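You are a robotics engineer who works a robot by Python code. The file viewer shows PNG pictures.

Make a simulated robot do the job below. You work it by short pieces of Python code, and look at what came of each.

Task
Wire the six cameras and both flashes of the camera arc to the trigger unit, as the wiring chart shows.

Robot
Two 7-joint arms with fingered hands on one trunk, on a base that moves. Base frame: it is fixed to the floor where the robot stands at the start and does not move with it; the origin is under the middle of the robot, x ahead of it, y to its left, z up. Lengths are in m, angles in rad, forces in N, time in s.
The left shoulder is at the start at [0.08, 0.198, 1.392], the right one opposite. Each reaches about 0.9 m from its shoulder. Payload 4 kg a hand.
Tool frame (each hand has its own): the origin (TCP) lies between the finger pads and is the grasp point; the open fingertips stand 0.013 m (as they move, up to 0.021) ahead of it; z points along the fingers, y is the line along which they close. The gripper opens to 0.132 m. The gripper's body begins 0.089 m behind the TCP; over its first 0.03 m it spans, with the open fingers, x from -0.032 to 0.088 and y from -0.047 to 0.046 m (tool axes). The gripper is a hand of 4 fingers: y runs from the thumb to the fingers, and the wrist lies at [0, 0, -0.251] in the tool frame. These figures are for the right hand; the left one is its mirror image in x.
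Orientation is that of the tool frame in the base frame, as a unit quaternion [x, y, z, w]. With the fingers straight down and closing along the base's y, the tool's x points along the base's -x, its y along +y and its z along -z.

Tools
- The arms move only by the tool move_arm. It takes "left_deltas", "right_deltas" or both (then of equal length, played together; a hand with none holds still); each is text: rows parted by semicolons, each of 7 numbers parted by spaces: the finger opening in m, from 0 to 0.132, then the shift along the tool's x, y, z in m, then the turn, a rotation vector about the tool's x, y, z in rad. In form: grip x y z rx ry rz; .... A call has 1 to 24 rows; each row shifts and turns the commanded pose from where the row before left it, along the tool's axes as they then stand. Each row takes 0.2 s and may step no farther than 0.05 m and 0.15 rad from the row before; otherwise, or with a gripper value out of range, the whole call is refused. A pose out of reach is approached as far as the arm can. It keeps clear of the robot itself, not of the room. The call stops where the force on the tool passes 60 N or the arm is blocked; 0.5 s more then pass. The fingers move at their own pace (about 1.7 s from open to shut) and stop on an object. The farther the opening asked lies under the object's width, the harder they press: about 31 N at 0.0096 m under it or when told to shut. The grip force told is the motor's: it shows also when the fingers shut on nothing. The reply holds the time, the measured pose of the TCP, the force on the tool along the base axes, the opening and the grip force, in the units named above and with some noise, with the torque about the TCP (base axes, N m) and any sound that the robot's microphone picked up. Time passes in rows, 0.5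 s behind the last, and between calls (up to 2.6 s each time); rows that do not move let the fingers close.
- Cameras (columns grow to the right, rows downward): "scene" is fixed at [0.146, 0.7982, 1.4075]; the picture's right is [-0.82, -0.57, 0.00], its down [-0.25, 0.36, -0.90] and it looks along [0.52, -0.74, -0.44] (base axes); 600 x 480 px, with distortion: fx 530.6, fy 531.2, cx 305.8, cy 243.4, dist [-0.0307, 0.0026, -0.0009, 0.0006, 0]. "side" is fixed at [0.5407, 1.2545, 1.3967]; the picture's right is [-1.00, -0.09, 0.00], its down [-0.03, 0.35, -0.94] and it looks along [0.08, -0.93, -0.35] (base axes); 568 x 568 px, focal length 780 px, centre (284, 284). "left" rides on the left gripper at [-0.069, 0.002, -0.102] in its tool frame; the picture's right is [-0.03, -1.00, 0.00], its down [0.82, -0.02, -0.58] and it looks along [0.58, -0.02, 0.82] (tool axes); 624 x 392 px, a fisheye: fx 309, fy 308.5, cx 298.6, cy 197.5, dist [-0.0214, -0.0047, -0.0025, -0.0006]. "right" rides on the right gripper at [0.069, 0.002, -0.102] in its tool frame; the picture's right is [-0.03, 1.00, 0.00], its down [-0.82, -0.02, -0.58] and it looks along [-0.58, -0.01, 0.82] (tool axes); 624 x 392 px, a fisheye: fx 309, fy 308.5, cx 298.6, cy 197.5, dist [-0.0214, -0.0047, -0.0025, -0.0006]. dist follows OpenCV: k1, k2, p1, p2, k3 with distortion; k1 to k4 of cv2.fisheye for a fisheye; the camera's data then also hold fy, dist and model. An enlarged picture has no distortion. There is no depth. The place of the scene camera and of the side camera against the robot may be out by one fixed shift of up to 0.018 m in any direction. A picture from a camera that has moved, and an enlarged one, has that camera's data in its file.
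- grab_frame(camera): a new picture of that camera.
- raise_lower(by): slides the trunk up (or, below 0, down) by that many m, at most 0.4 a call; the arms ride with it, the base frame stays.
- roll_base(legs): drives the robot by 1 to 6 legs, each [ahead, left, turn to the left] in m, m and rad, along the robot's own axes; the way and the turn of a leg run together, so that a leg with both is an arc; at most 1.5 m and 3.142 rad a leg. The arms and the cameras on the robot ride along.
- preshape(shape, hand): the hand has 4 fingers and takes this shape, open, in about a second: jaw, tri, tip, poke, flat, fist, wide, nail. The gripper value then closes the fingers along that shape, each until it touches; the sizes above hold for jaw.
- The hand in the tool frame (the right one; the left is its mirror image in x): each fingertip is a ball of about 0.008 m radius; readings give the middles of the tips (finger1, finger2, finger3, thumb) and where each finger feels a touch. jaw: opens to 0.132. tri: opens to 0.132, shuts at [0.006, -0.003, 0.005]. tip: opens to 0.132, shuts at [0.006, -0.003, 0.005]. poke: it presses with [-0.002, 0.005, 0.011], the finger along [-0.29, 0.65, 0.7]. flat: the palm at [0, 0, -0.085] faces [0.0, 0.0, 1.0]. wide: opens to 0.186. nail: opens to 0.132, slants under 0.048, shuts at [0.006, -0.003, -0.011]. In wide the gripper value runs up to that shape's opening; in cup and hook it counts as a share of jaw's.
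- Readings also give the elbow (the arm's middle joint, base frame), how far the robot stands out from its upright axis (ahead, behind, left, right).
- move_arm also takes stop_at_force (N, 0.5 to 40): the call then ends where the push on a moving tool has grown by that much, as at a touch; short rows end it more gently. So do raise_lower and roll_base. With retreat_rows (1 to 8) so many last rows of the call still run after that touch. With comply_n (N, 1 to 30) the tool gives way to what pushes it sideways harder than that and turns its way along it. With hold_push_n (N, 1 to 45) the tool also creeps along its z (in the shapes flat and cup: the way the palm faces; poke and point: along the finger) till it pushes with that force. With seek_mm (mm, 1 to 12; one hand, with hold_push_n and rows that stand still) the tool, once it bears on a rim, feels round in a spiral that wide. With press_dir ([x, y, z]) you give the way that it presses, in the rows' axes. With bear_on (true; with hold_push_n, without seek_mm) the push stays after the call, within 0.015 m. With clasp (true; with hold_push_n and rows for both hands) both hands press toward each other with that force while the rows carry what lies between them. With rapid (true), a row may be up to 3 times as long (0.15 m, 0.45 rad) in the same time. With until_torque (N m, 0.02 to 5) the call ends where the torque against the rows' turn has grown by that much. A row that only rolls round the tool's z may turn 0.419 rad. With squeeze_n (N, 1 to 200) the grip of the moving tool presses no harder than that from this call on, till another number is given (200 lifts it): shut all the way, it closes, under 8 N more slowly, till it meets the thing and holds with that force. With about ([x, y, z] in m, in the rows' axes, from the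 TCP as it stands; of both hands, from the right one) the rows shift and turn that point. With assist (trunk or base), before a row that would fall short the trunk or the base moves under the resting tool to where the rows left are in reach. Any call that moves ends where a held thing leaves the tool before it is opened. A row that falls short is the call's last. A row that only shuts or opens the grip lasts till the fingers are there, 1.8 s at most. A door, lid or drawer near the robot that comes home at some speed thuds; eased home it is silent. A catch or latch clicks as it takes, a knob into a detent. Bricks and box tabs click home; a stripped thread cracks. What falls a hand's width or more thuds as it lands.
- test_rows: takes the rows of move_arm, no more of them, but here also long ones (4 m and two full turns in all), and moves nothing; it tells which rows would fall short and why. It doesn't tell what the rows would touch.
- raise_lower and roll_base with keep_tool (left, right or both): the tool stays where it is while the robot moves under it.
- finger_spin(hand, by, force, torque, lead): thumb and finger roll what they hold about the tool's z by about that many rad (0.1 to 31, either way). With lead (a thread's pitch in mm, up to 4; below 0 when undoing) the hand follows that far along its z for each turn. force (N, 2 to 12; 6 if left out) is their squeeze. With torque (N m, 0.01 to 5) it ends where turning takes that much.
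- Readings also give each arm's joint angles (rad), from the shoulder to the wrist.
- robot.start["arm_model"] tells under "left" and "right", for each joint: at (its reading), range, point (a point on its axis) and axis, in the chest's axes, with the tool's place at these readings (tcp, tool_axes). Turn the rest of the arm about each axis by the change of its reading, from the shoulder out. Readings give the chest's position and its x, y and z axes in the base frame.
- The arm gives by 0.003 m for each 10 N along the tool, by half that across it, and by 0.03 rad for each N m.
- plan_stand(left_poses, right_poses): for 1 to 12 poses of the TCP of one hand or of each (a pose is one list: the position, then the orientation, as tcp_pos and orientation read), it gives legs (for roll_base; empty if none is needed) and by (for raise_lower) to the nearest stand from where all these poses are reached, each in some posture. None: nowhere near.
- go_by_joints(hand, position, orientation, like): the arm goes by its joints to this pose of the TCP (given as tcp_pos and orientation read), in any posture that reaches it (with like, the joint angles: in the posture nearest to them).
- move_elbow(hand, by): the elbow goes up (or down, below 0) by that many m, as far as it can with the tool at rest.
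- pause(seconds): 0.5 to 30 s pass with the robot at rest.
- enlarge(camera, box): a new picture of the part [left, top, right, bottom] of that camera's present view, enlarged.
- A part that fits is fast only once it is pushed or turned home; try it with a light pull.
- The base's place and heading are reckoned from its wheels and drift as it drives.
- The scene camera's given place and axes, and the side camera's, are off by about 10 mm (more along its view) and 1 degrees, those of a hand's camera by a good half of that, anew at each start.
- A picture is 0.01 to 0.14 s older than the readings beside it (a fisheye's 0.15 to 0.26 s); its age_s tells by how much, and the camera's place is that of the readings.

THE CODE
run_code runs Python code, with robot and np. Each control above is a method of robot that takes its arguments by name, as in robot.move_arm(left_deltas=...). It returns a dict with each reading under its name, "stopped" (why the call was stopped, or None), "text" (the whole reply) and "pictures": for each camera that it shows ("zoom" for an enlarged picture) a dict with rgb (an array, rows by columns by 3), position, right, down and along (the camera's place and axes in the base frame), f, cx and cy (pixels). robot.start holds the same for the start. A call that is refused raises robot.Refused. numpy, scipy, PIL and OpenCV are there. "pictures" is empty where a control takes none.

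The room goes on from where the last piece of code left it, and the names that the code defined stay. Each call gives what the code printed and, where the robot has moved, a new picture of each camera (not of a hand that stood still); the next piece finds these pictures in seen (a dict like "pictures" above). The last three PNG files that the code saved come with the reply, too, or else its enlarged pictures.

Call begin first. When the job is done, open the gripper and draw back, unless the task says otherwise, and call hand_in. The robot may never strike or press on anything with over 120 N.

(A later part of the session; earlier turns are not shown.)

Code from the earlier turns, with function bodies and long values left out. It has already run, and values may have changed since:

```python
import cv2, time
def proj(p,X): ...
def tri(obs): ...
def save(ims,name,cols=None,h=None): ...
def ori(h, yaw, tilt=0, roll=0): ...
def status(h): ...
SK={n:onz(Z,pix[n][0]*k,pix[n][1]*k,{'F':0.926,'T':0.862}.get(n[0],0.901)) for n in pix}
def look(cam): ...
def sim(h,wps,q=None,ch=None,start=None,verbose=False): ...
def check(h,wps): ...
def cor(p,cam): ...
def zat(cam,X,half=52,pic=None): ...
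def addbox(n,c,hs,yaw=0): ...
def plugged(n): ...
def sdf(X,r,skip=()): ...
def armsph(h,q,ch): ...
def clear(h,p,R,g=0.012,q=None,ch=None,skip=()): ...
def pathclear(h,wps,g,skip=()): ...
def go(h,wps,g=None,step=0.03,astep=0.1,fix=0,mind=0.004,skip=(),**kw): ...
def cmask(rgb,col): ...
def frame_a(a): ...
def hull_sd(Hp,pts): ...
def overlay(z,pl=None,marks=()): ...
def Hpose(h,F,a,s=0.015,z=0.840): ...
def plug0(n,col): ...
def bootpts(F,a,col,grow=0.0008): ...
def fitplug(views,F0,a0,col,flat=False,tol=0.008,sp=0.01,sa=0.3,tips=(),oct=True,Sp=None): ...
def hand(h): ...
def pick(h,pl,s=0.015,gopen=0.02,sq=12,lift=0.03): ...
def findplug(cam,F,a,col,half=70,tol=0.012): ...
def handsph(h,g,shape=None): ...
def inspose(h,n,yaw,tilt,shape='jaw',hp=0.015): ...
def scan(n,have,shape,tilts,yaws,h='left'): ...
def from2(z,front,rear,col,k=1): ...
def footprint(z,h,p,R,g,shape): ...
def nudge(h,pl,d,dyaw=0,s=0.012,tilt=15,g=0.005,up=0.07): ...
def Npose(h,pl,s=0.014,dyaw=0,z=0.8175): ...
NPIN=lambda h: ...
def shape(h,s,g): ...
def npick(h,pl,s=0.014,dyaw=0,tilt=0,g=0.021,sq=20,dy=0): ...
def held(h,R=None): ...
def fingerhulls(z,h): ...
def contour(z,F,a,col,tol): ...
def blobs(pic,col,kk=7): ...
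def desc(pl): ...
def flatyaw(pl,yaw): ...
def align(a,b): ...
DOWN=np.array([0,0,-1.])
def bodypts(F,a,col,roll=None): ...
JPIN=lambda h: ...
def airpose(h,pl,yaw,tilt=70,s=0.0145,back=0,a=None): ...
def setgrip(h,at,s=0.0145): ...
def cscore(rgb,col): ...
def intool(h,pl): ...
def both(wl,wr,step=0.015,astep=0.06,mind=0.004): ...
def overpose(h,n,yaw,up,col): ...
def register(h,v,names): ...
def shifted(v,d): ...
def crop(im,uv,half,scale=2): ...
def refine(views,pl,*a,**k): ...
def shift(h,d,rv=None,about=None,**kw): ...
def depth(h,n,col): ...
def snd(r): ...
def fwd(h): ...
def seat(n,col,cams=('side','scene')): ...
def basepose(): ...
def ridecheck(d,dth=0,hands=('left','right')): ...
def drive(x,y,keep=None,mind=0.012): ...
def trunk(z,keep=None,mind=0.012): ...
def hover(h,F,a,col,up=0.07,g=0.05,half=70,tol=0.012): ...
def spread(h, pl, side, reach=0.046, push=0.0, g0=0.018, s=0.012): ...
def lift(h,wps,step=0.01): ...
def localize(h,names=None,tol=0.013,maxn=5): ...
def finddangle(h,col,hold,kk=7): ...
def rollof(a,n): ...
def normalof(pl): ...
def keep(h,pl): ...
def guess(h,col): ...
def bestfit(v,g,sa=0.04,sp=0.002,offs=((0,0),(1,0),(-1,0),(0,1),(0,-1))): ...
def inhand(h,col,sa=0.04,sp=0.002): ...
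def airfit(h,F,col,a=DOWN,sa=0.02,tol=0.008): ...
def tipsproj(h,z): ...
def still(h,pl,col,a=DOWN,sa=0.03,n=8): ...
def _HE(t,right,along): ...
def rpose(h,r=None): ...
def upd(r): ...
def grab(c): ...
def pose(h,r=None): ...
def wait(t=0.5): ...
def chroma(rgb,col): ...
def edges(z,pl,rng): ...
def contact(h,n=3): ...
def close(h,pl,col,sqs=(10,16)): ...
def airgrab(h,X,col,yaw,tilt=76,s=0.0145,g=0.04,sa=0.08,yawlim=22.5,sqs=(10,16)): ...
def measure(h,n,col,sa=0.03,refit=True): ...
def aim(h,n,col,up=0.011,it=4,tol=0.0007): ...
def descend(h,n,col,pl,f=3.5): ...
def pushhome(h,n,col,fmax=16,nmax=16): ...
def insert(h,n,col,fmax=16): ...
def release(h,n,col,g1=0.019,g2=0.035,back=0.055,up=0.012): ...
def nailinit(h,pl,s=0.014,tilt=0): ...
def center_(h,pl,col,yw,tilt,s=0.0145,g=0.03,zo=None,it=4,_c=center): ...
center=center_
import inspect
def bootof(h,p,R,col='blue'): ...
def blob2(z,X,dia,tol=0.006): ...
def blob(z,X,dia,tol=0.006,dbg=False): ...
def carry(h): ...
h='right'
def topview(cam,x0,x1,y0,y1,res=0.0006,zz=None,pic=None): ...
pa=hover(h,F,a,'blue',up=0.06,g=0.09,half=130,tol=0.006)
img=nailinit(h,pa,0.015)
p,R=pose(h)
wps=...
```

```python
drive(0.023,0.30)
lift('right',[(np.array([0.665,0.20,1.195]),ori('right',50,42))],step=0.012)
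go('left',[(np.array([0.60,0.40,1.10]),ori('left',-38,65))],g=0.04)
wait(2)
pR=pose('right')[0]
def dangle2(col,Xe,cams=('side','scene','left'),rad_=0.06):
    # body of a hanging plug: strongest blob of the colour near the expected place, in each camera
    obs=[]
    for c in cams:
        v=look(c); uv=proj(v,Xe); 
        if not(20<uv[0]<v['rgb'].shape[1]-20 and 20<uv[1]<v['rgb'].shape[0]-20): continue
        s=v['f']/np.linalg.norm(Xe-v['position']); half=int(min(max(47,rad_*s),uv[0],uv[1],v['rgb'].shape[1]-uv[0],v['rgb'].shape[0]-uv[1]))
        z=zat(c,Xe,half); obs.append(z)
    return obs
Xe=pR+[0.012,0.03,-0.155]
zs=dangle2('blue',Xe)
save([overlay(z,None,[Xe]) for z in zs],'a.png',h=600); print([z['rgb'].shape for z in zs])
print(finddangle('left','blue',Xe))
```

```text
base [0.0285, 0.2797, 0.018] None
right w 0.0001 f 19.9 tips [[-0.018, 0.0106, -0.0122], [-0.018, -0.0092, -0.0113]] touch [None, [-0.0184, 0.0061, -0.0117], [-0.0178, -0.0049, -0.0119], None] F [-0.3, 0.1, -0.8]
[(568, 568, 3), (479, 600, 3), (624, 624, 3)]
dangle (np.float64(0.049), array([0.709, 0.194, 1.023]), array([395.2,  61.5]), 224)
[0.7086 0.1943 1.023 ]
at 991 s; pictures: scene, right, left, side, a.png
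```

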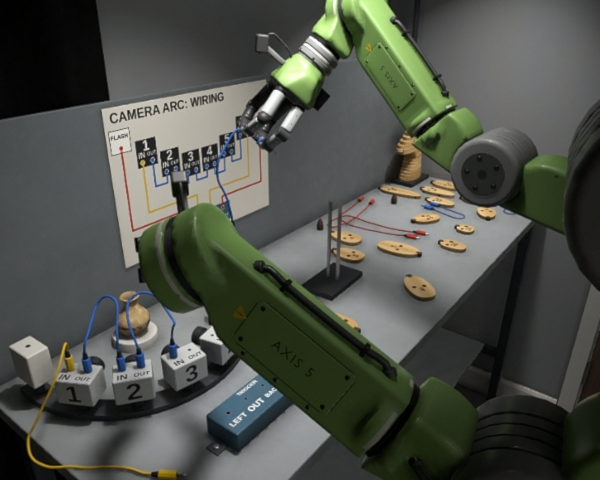

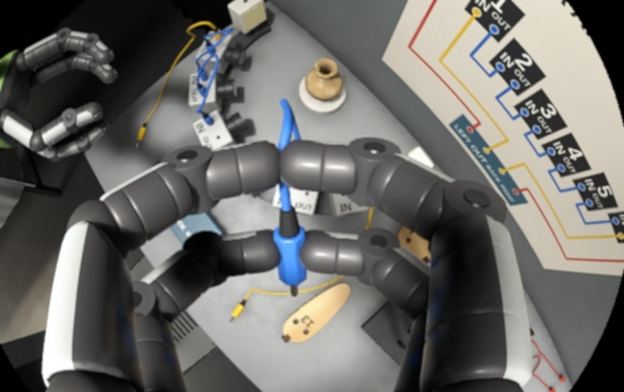

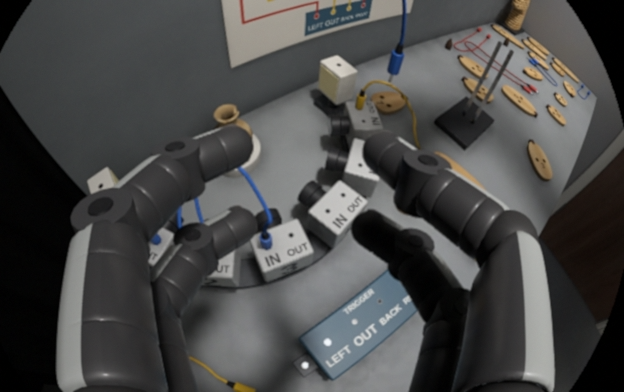

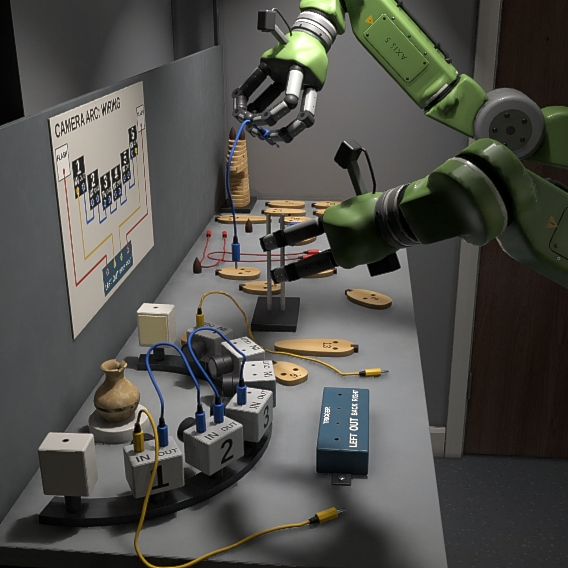

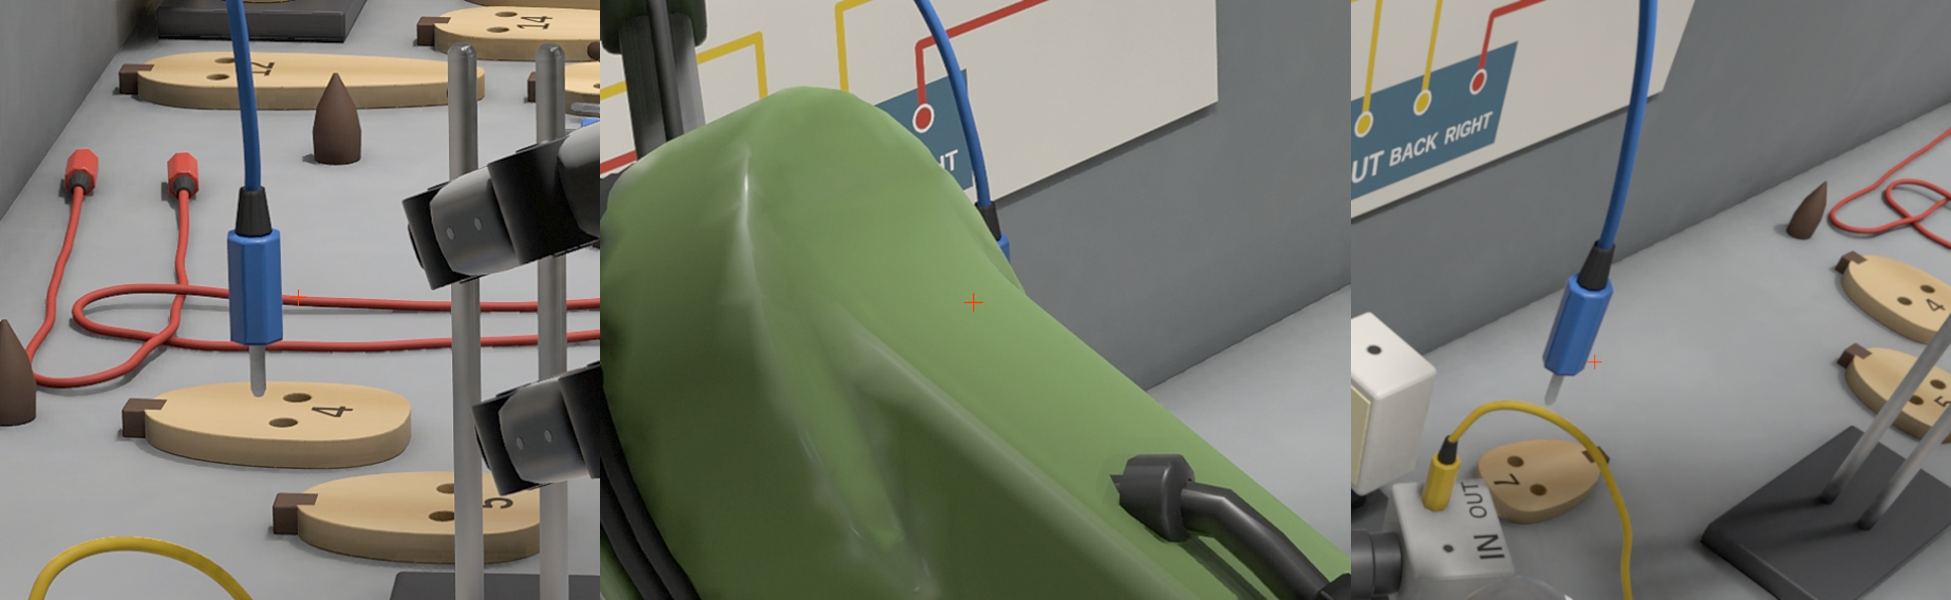

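```python
def colmask(rgb,col):
    r,g,b=[rgb[...,i].astype(float) for i in range(3)]; s=r+g+b+30
    if col=='blue': return ((b-r)/s>0.14)&((b-g)/s>0.07)
    if col=='red': return ((r-g)/s>0.2)&((r-b)/s>0.2)
    return ((r-b)/s>0.27)&((g-b)/s>0.17)
def bodyblobs(z,col,Xe):
    s=z['f']/((Xe-z['position'])@z['along']); k=max(3,int(0.0065*s))|1
    m=cv2.morphologyEx(colmask(z['rgb'],col).astype(np.uint8),cv2.MORPH_CLOSE,np.ones((3,3),np.uint8))
    m=cv2.morphologyEx(m,cv2.MORPH_OPEN,cv2.getStructuringElement(cv2.MORPH_ELLIPSE,(k,k)))
    n,lab,st,cen=cv2.connectedComponentsWithStats(m); A=0.0115*0.024*s*s
    return [cen[i] for i in range(1,n) if 0.35<st[i,4]/A<2.0]
def dangle(col,Xe,cams,rad_=0.06):
    zs=dangle2(col,Xe,cams,rad_); B=[bodyblobs(z,col,Xe) for z in zs]; best=None
    for i in range(len(zs)):
        for j in range(i+1,len(zs)):
            for b1 in B[i]:
                for b2 in B[j]:
                    X,res=tri([(zs[i],*b1),(zs[j],*b2)]); c=max(res)*10+np.linalg.norm(X-Xe)
                    if max(res)<0.004 and (best is None or c<best[0]): best=(c,X,res)
    print('dangle',best); return best[1]
X=dangle('blue',Xe,('side','left'))
h='left'
plx={'F':X+DOWN*0.012,'a':DOWN.copy(),'col':'blue'}
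p1,R1=airpose(h,plx,-48,75,back=0.07)
print(p1,sim(h,[(p1,R1)],verbose=True)[:2])
go(h,[(p1,R1)],g=0.04,step=0.02); wait(0.7)
X=dangle('blue',X,('side','left'))
pl=airfit(h,X+DOWN*0.012,'blue',sa=0.06,tol=0.008)
print(flatyaw(pl,-48))
save([overlay(pl['z'],pl)],'a.png',h=500)
```

```text
dangle (np.float64(0.01790311282396696), array([0.6882, 0.2249, 1.0428]), [0.0007, 0.0007])
   0.0 [-0.09 -0.29  0.92  1.33  1.25 -1.17  1.01]
[0.6412 0.277  1.064 ] (np.float64(0.0), np.float64(0.12))
dangle (np.float64(0.007881501484984687), array([0.6887, 0.2215, 1.0409]), [0.0004, 0.0004])
left F [0.6957 0.2136 1.0229] tilt 4.7 a [-0.048  0.066 -0.997] roll 3 cost 43.2 [173] | s 13.1 off [-15.   -0.8  82.1] at [0.984 0.007 0.179]
-47.86793859580098
at 996 s; pictures: scene, left, side, a.png
```

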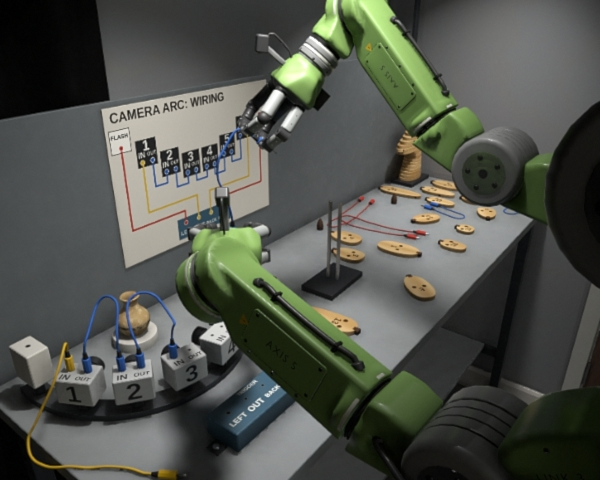

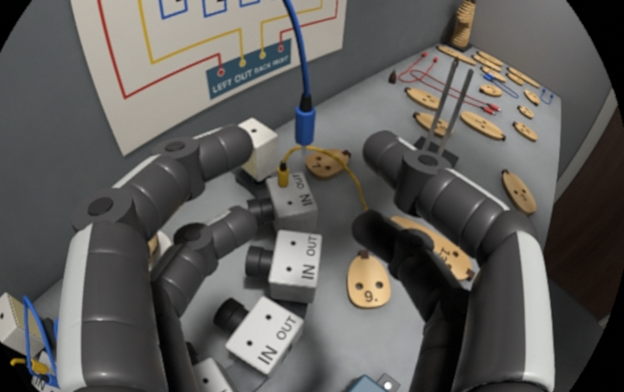

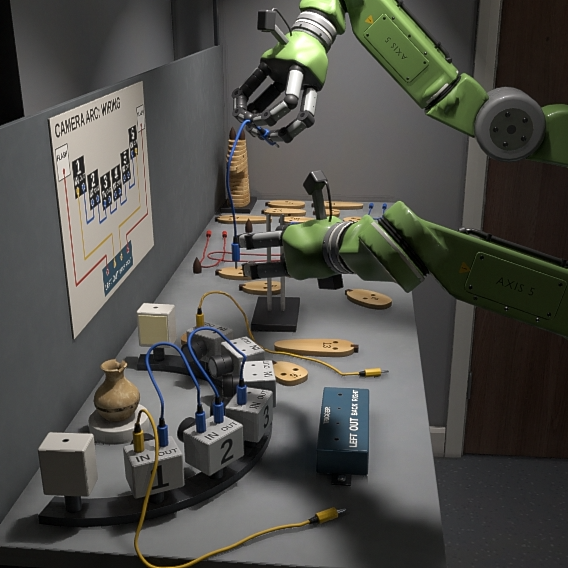

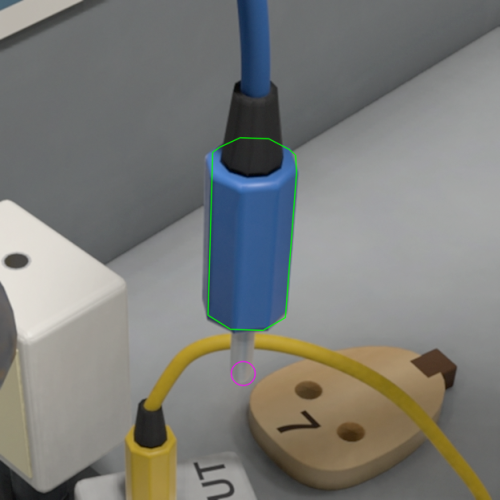

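```python
c=airfit.__code__; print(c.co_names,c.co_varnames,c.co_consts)
c=bestfit.__code__; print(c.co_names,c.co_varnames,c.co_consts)
c=refine.__code__; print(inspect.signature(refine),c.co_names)
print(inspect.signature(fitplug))
plx={'F':X+DOWN*0.012,'a':DOWN.copy(),'col':'blue'}
p1,R1=airpose(h,plx,-48,75,back=0.022)
go(h,[(p1,R1)],g=0.04,step=0.012); wait(0.7)
pl=airfit(h,X+DOWN*0.012,'blue',sa=0.04,tol=0.006)
print(flatyaw(pl,-48))
v=zat('side',pl['F'],47)
save([overlay(pl['z'],pl),overlay(v,pl)],'a.png',h=500)
```

```text
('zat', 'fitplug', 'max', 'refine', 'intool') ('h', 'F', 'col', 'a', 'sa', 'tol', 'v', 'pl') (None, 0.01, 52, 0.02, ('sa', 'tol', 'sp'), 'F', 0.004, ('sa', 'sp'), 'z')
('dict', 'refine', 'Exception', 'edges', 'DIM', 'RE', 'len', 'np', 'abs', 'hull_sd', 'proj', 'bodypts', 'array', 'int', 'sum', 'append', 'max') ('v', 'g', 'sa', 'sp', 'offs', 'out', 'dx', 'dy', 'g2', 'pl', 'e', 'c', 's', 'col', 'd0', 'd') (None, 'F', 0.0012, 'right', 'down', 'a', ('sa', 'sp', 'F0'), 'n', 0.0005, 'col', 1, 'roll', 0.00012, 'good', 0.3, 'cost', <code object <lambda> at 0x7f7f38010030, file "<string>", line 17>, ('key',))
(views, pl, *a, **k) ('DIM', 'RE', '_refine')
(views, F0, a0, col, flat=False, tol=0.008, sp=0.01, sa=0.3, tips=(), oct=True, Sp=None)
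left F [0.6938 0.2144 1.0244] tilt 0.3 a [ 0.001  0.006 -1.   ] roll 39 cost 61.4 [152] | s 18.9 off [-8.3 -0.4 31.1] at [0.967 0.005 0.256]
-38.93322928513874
at 1004 s; pictures: scene, left, side, a.png
```

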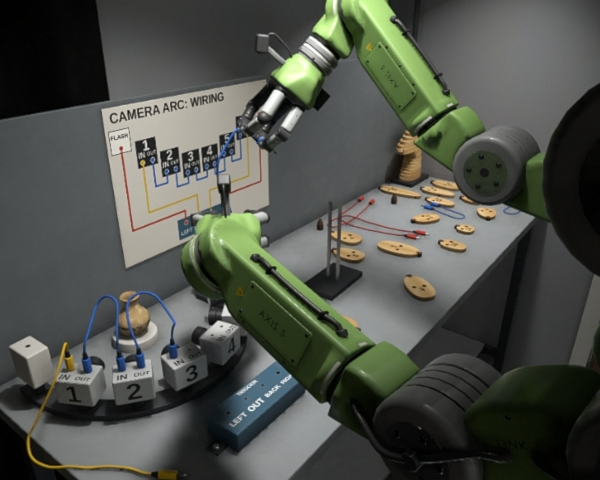

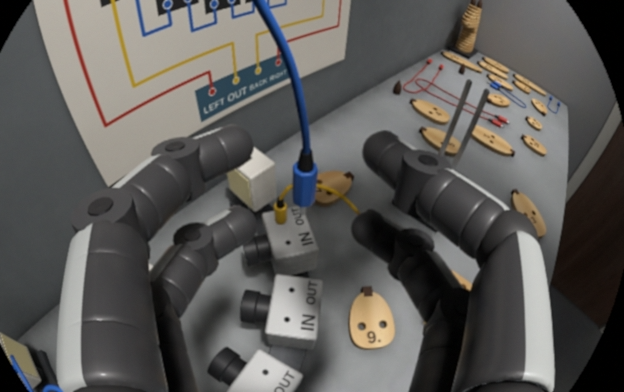

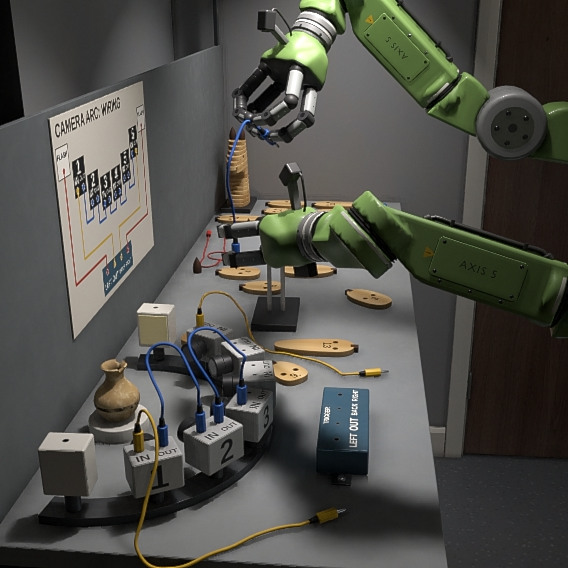

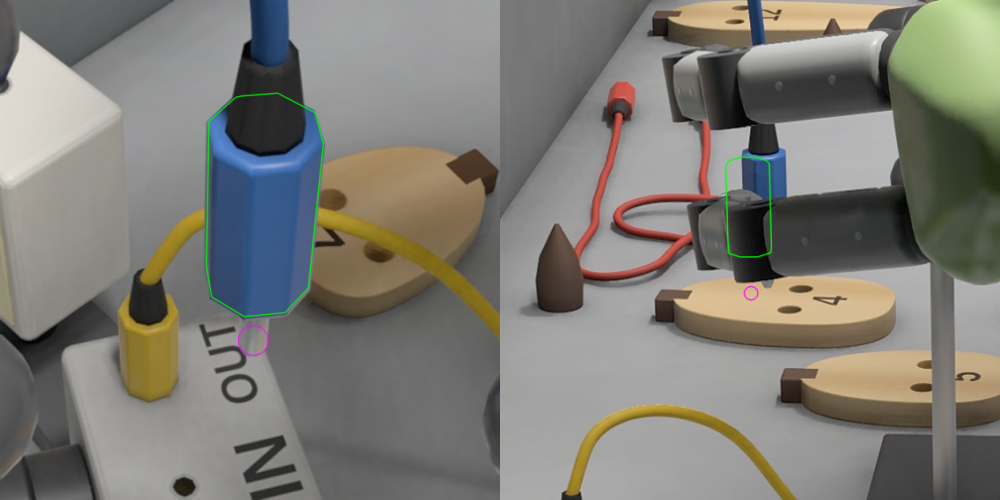

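```python
localize(h)
pl=airfit(h,pl['F'],'blue',sa=0.04,tol=0.004)
v=zat('side',pl['F'],47); i1=overlay(v,pl)
yw=flatyaw(pl,-45); print(yw)
p1,R1=airpose(h,pl,yw,75,back=0.008)
go(h,[(p1,R1)],g=0.034,step=0.01); wait(0.7)
pl=airfit(h,pl['F'],'blue',sa=0.03,tol=0.005)
yw=flatyaw(pl,yw); print(yw)
save([i1,overlay(pl['z'],pl)],'a.png',h=500)
```

```text
localize ['5O', '6I', '5I', '4O'] shift mm [3.1 6.2 0. ] rot 0.25 res 0.13 total rot 0.78
left F [0.6938 0.2143 1.0242] tilt 0.4 a [-0.     0.007 -1.   ] roll 39 cost 59.6 [152] | s 19.0 off [-8.2 -0.4 31.3] at [0.967 0.006 0.254]
-38.81209641999169
left F [0.6947 0.2139 1.0254] tilt 0.4 a [ 0.002  0.006 -1.   ] roll 37 cost 10.0 [152] | s 15.1 off [-2.2 -0.5  8.2] at [ 0.965 -0.001  0.261]
-36.801304615917445
at 1012 s; pictures: scene, left, side, a.png
```

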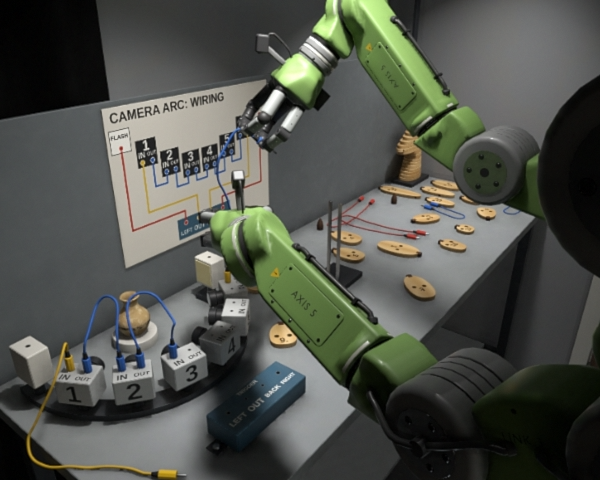

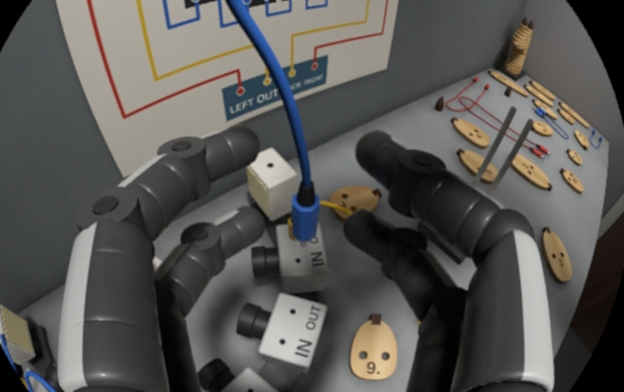

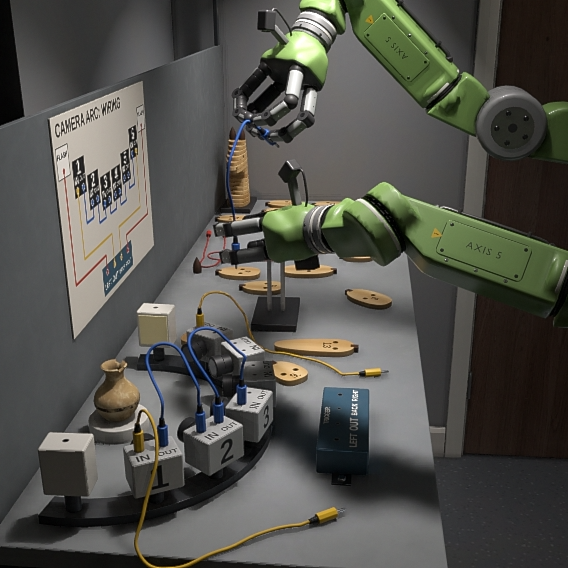

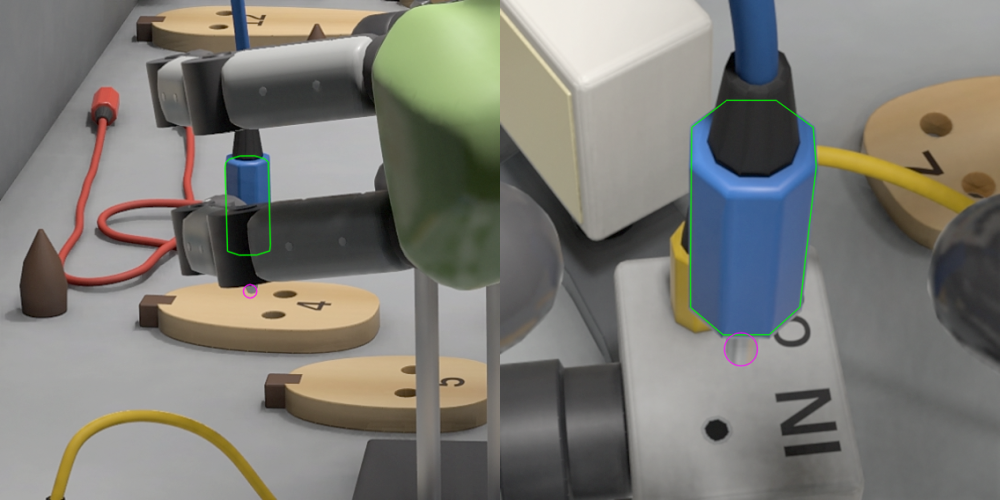

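```python
pl=center(h,pl,'blue',yw,75)
close(h,pl,'blue')
hand(h); hand('right')
pl=inhand(h,'blue'); keep(h,pl)
for yaw in (-55,-45,-35,-25):
    ps,Rs=overpose(h,'6I',yaw,-0.0138,'blue')[:2]; w=sim(h,[(ps+[0,0,0.04],Rs),(ps,Rs)]); q=w[2][-1]
    print(yaw,clear(h,ps,Rs,0.003,q=q),clear(h,ps,Rs,0.019,q=q),float(w[0]),q.round(2))
print(pose('right')[0]-pose('left')[0])
save([overlay(pl['z'],pl)],'a.png',h=500)
```

```text
left F [0.6937 0.2144 1.0258] tilt 0.3 a [ 0.005 -0.001 -1.   ] roll 38 cost 3.4 [148] | s 13.9 off [-0.  -0.5  0.2] at [ 0.965 -0.001  0.262]
  tips [[17.6, 12.3, 4.7], [17.8, -11.4, 6.2]] touch-tip [[0.2, -6.7, 0.2], [1.4, 5.3, -0.1]] f 5.6
  tips [[17.2, 10.7, 4.6], [18.4, -10.6, 5.0]] touch-tip [[0.8, -4.8, 0.7], [-0.2, 4.8, -0.1]] f 10.0
  tips [[17.2, 10.7, 4.6], [18.4, -10.6, 5.0]] touch-tip [[0.6, -5.0, 0.4], [0.1, 4.4, 0.2]] f 16.5
left F [0.6946 0.2135 1.0256] tilt 5.1 a [ 0.067 -0.059 -0.996] roll 37 cost 28.4 [104] | s 14.3 off [-0.2 -0.2  0.5] at [ 0.94  -0.011  0.342]
   good 85
left w 0.002 f 16.5 tips [[0.0172, 0.0107, 0.0046], [0.0184, -0.0106, 0.005]] touch [None, [0.0179, 0.0058, 0.0047], [0.0183, -0.0067, 0.005], None] F [-0.01, -0.04, 0.22]
right w 0.0001 f 19.7 tips [[-0.018, 0.0106, -0.0122], [-0.018, -0.0092, -0.0113]] touch [None, [-0.0193, 0.0056, -0.0119], [-0.0176, -0.0045, -0.0122], None] F [-0.31, -0.27, -0.05]
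left F [0.6946 0.2136 1.0258] tilt 5.3 a [ 0.069 -0.061 -0.996] roll 37 cost 21.7 [102] | s 14.1 off [-0.1 -0.2  0.4] at [ 0.938 -0.011  0.346]
   good 87
-55 (0.0059, 'boot6O', 39) (0.0061, 'cam6', 0) 0.0 [-0.22  0.37  0.41  0.69  1.4  -0.9   0.45]
-45 (0.0061, 'cam6', 0) (0.0061, 'cam6', 0) 0.0 [-0.29  0.23  0.52  0.76  1.17 -0.67  0.62]
-35 (0.0061, 'cam6', 0) (0.0061, 'cam6', 0) 0.0 [-0.37  0.13  0.63  0.76  0.79 -0.45  0.94]
-25 (0.0061, 'cam6', 0) (0.0061, 'cam6', 0) 0.0 [-0.46  0.07  0.74  0.68  0.05 -0.32  1.67]
[-0.0278 -0.0178  0.1382]
at 1033 s; pictures: scene, left, side, a.png
```

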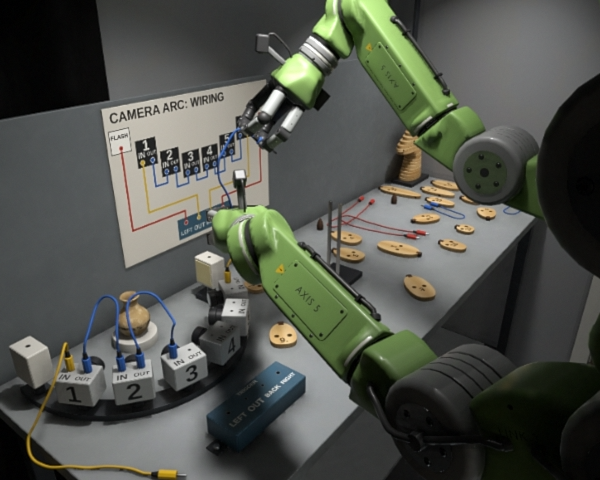

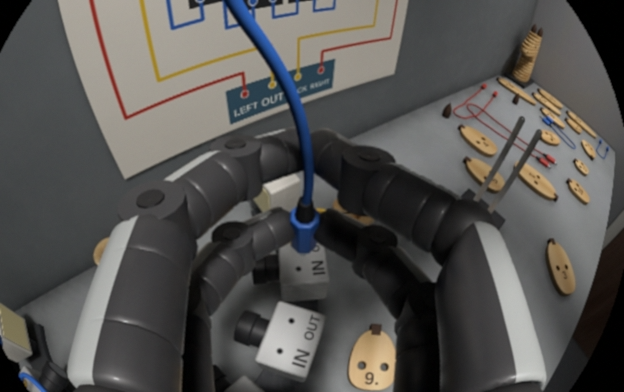

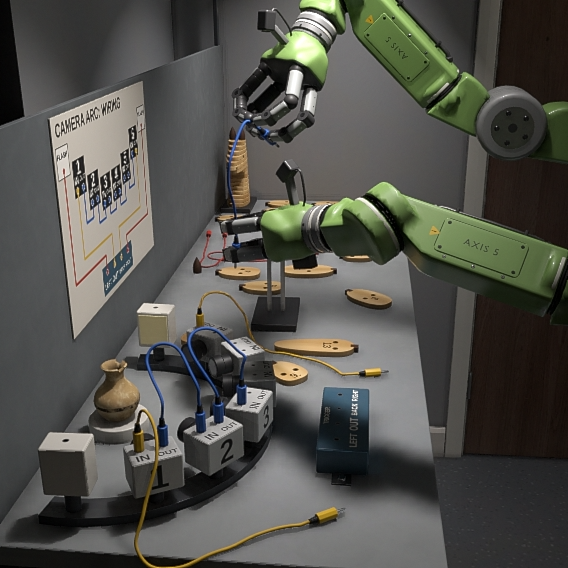

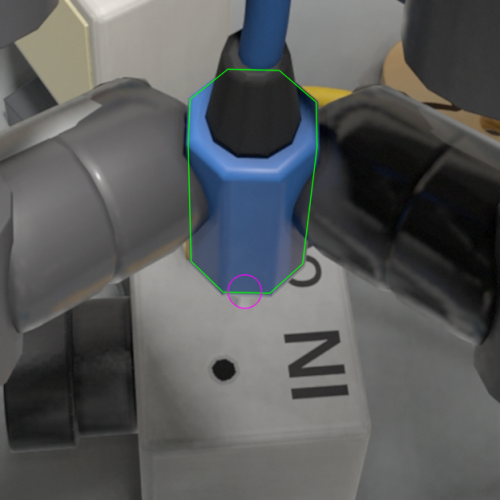

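```python
po,Ro=overpose('left','6I',-45,0.013,'blue')[:2]
pR,RR_=pose('right')
off=np.array([-0.03,-0.04,0.118])
wl=[(po+[-0.015,0.015,0.03],Ro),(po,Ro)]
wr=[(wl[0][0]+[-0.03,-0.035,0.124],RR_),(po+off,RR_)]
print(sim('left',wl)[:2],sim('right',wr,verbose=True)[:2])
both(wl,wr)
hand('left');hand('right')
pl=aim('left','6I','blue')
save([overlay(pl['z'],pl),zat('side',SK['6I']+[0,0,0.07],110)],'a.png',h=600)
```

```text
0.0 [ 0.12  0.17  1.14  0.85  1.28 -2.06  1.5 ]
   0.0 [ 0.16  0.2   1.05  0.81  1.25 -1.96  1.37]
(np.float64(0.0), np.float64(0.1)) (np.float64(0.0), np.float64(0.08))
left w 0.002 f 15.8 tips [[0.0172, 0.0107, 0.0046], [0.0184, -0.0106, 0.005]] touch [None, [0.018, 0.0062, 0.0049], [0.018, -0.0057, 0.0047], None] F [0.1, -0.4, -0.2]
right w 0.0001 f 20.1 tips [[-0.018, 0.0106, -0.0122], [-0.018, -0.0092, -0.0113]] touch [None, [-0.0194, 0.0061, -0.0126], [-0.0176, -0.0051, -0.012], None] F [0.0, 0.5, 0.0]
left F [0.7336 0.187  0.9252] tilt 0.2 a [-0.001  0.004 -1.   ] roll 0 cost 26.0 [115] | s 13.7 off [-0.1 -0.2  0.2] at [ 0.938 -0.015  0.347]
  reg [-1.2  0.1 -0.4] tip-socket mm [-1.6  1.7 11.9] tilt 0.2
  reg [-1.8  1.4 -0.9] tip-socket mm [-0.4 -0.3 12.4] tilt 0.3
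at 1040 s; pictures: scene, right, left, side, a.png
```

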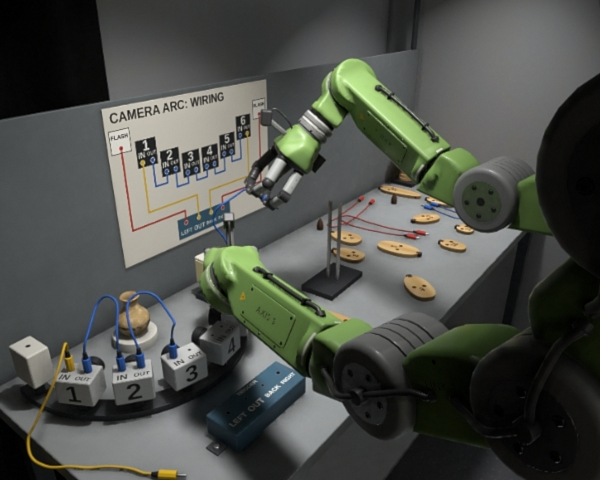

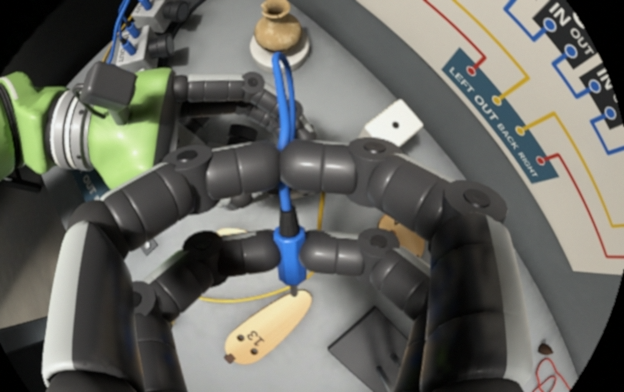

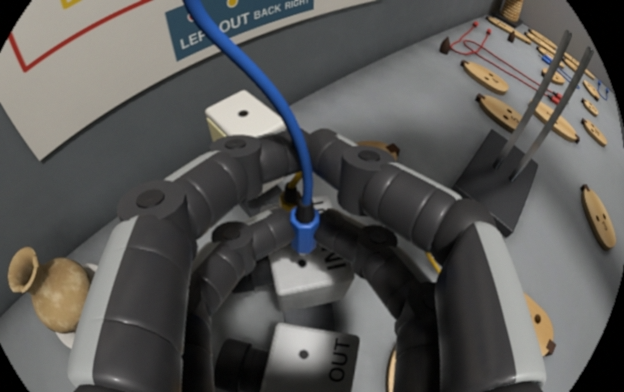

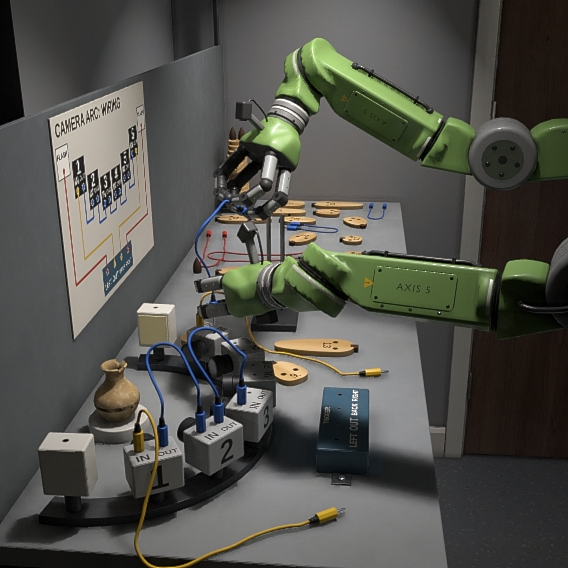

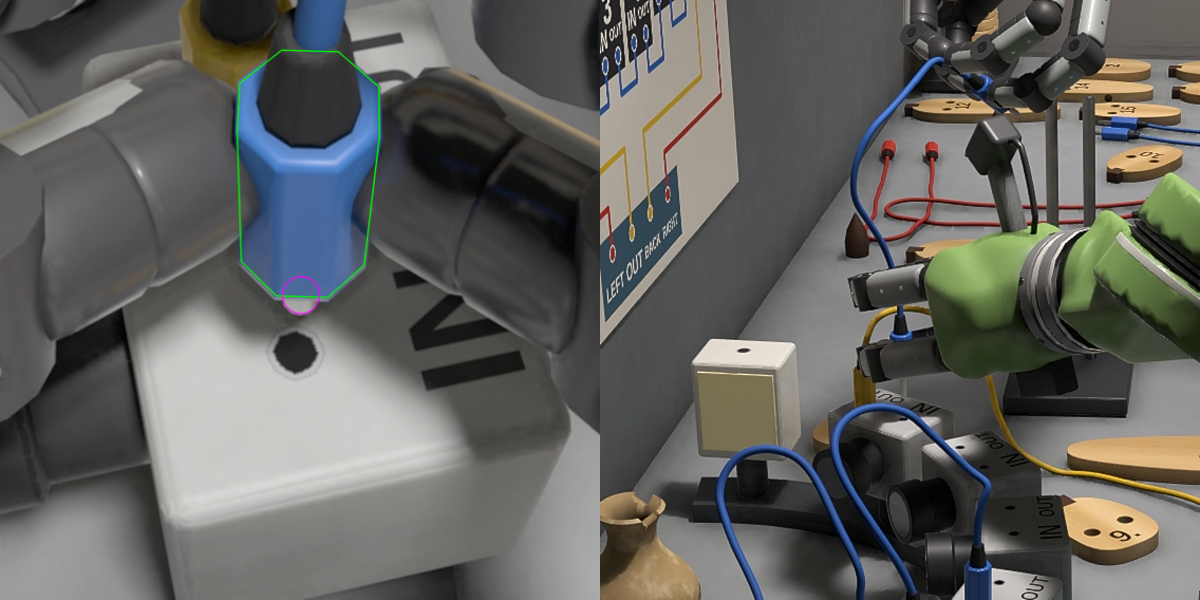

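```python
h='left'
ok,img=insert(h,'6I','blue')
print(ok); hand(h); hand('right')
ims=[img,zat(h,SK['6I']+[0,0,0.01],60)]
if ok:
    release(h,'6I','blue')
    ims+=[zat(h,SK['6I']+[0,0,0.01],60)]
save(ims,'a.png',h=450)
```

```text
left F [0.7354 0.1838 0.9262] tilt 0.4 a [-0.001  0.006 -1.   ] roll 45 cost 26.7 [114] | s 13.8 off [-0.1 -0.2  0.2] at [ 0.938 -0.014  0.345]
  reg [-1.8  1.3 -0.9] tip-socket mm [-0.3 -0.3 12.3] tilt 0.4
STOPPED stopped in row 15 (left hand): the force on the tool changed by as much as was asked; the commanded pose now lies on the row's line, as far along as the tool got
  tip [ 1.4 -2.  -6.4] F [-1.4, 0.2, 0.1] []
  push [(np.float64(0.3), ''), (np.float64(2.1), ''), (np.float64(3.0), ''), (np.float64(3.9), ''), (np.float64(4.5), ''), (np.float64(5.2), ''), (np.float64(6.8), ''), (np.float64(7.8), ''), (np.float64(9.5), ''), (np.float64(10.6), ''), (np.float64(8.5), 'snap'), (np.float64(8.5), ''), (np.float64(10.3), '')] tip [  0.7   0.2 -15.4] F [-1.2  -0.11 10.29]
  back [np.float64(7.6), np.float64(4.0), np.float64(2.4), np.float64(1.2), np.float64(1.4), np.float64(-0.4), np.float64(-3.8)] tip [ -0.3   0.8 -14.1] []
left w 0.0019 f 16.0 tips [[0.0183, 0.0119, 0.005], [0.0184, -0.0106, 0.005]] touch [None, [0.0178, 0.0069, 0.0047], [0.0192, -0.006, 0.0039], None] F [0.53, -1.85, -3.75]
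True
left w 0.0019 f 16.1 tips [[0.0182, 0.0101, 0.0053], [0.0184, -0.0106, 0.005]] touch [None, [0.0185, 0.0046, 0.0046], [0.0189, -0.0064, 0.0041], None] F [0.0, -0.7, -5.2]
right w 0.0001 f 19.8 tips [[-0.018, 0.0106, -0.0122], [-0.018, -0.0092, -0.0113]] touch [None, [-0.0191, 0.0059, -0.0123], [-0.0179, -0.0046, -0.0121], None] F [0.3, 0.2, -0.6]
  released [0.2, -0.7, -0.4] []
at 1064 s; pictures: scene, left, side, a.png
```

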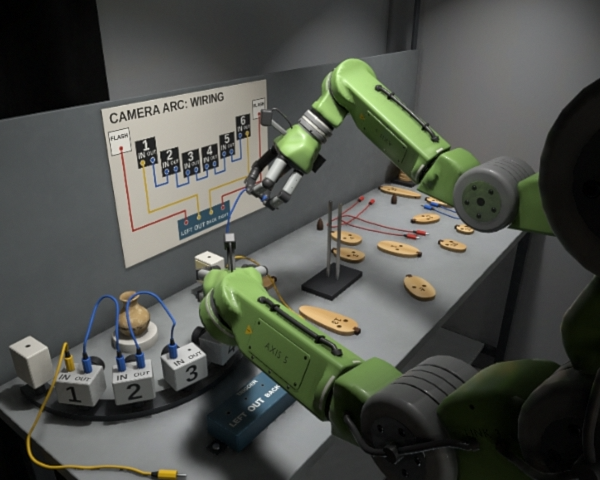

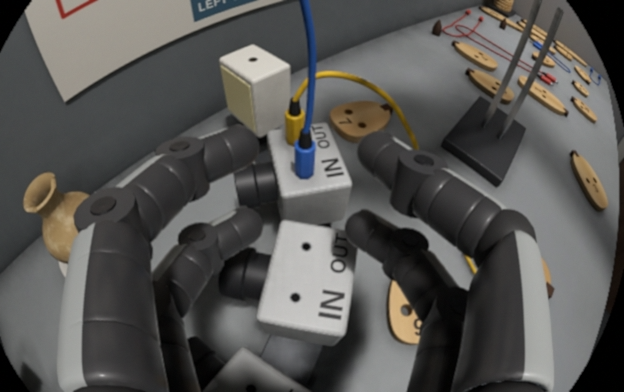

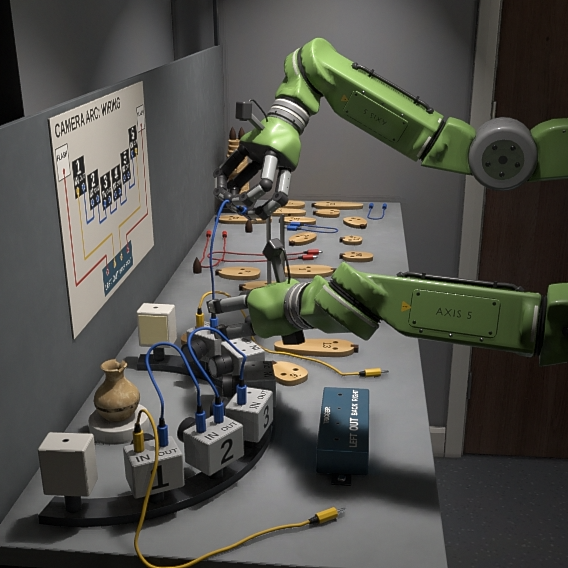

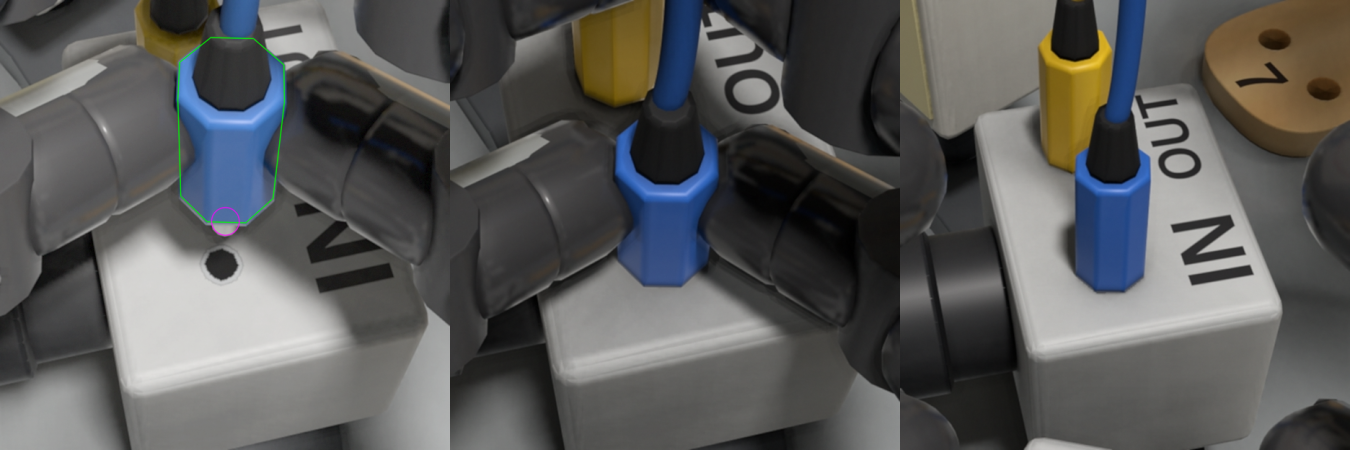

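```python
p,R=pose('left')
go('left',[(p+[-0.04,0.05,0.05],R),(np.array([0.60,0.46,1.11]),ori('left',-30,58))],g=0.04)
h='right'
pl=inhand(h,'blue'); keep(h,pl)
for yaw in (20,28,36,44):
    ps,Rs=overpose(h,'5O',yaw,-0.0138,'blue')[:2]; w=sim(h,[(ps+[0,0,0.04],Rs),(ps,Rs)]); q=w[2][-1]
    print(yaw,clear(h,ps,Rs,0.003,q=q),clear(h,ps,Rs,0.019,q=q),float(w[0]),q.round(2),(ps+Rs@[0,0,-0.25]).round(3))
save([overlay(pl['z'],pl)]+seat('6I','blue'),'a.png',h=450)
```

```text
right F [0.6865 0.1192 1.0572] tilt 52.7 a [-0.497 -0.622 -0.606] roll 2 cost 40.7 [118] | s 17.0 off [-0.2 -0.1  2. ] at [-0.997  0.022 -0.08 ]
   good 85
20 (0.0088, 'cam5', 14) (0.0088, 'cam5', 13) 0.0 [-0.12  0.12 -0.05  1.33  2.54 -0.38 -0.76] [0.471 0.136 0.915]
28 (0.0087, 'cam5', 6) (0.0078, 'cam6', 18) 0.0 [-0.03  0.1   0.08  1.2   2.26 -0.6  -0.39] [0.484 0.105 0.915]
36 (0.0063, 'plug6I', 17) (0.0033, 'plug6I', 17) 0.0 [ 0.04  0.11  0.17  1.06  2.19 -0.83 -0.2 ] [0.502 0.077 0.915]
44 (0.002, 'plug6I', 17) (-0.0015, 'plug6I', 17) 0.0 [ 0.11  0.18  0.21  0.91  2.18 -1.07 -0.09] [0.524 0.051 0.915]
at 1072 s; pictures: scene, left, side, a.png
```

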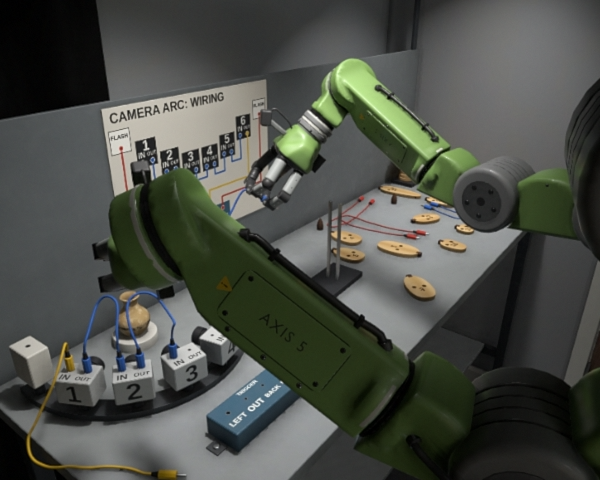

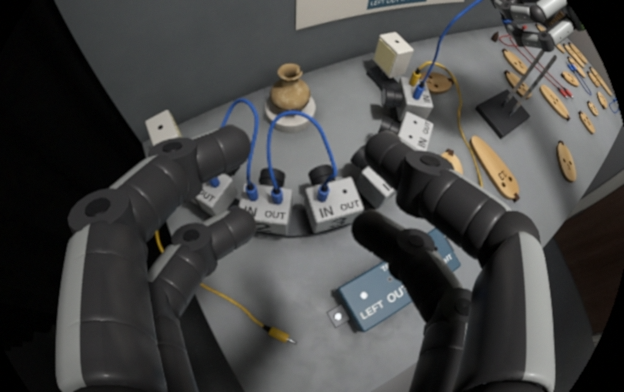

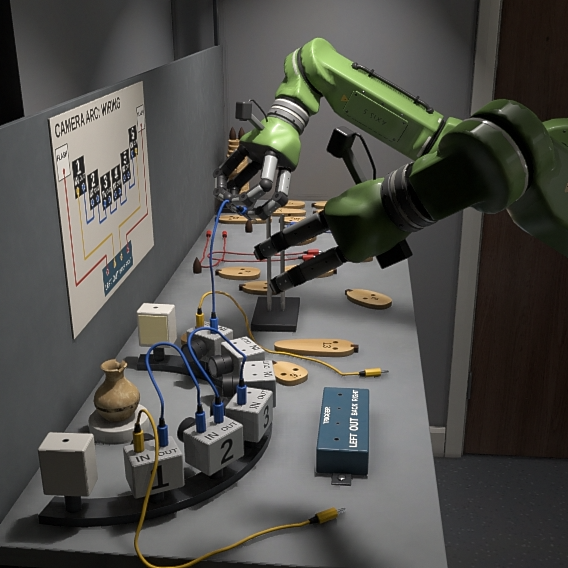

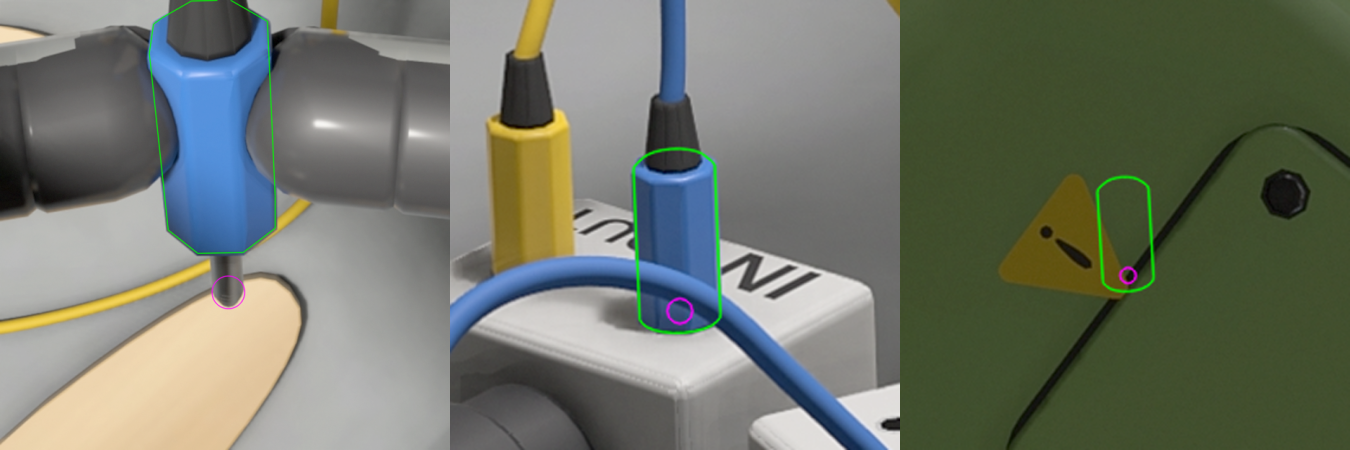

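```python
po,Ro=overpose(h,'5O',27,0.013,'blue')[:2]
wps=[(np.array([0.697,0.17,1.055]),ori(h,42,56)),(np.array([0.695,0.195,1.035]),ori(h,33,76)),(po+[-0.006,-0.003,0.04],ori(h,28,91))]
for p,R in wps: print(np.linalg.norm(bootof(h,p,R)-(SK['6I']+[0,0,0.038])),clear(h,p,R,0.003))
print(sim(h,wps+[(po,Ro)])[:2])
lift(h,wps,step=0.012)
wait(0.5); pl=inhand(h,'blue'); keep(h,pl)
po,Ro=overpose(h,'5O',27,0.013,'blue')[:2]
lift(h,[(po+[0,0,0.003],Ro)],step=0.008)
pl=aim(h,'5O','blue')
v=zat('side',pl['F']+[0,0,0.005],47)
save([overlay(pl['z'],pl),overlay(v,pl)],'a.png',h=600)
```

```text
0.13198748270370098 (0.1025, 'rods', 57)
0.1118202144693397 (0.0849, 'boot6I', 15)
0.08508423500821072 (0.0464, 'boot6I', 17)
(np.float64(0.0), np.float64(0.3))
right w 0.0001 f 20.3 tips [[-0.018, 0.0106, -0.0122], [-0.018, -0.0092, -0.0113]] touch [None, [-0.0187, 0.0065, -0.0121], [-0.0178, -0.0056, -0.0118], None] F [-0.4, 0.5, -0.9]
right F [0.6899 0.2122 0.967 ] tilt 2.8 a [-0.027 -0.04  -0.999] roll 18 cost 26.3 [108] | s 16.6 off [-0.1 -0.1  2.1] at [-0.998  0.018 -0.057]
   good 89
right w 0.0001 f 20.1 tips [[-0.018, 0.0106, -0.0122], [-0.018, -0.0092, -0.0113]] touch [None, [-0.0185, 0.006, -0.0117], [-0.0183, -0.0064, -0.0121], None] F [-0.2, -0.2, -0.9]
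right F [0.6985 0.2203 0.9302] tilt 0.3 a [-0.004  0.003 -1.   ] roll 19 cost 21.0 [88] | s 16.3 off [-0.1 -0.1  1.8] at [-0.998  0.019 -0.064]
  reg [-1.2  1.1 -0.4] tip-socket mm [-0.4  2.5 16.8] tilt 0.3
  reg [-0.9  1.1 -0.2] tip-socket mm [-1.1  0.9 10.7] tilt 0.3
  reg [-1.   1.8  0. ] tip-socket mm [ 0.2  0.2 10.2] tilt 0.3
at 1088 s; pictures: scene, right, side, a.png
```

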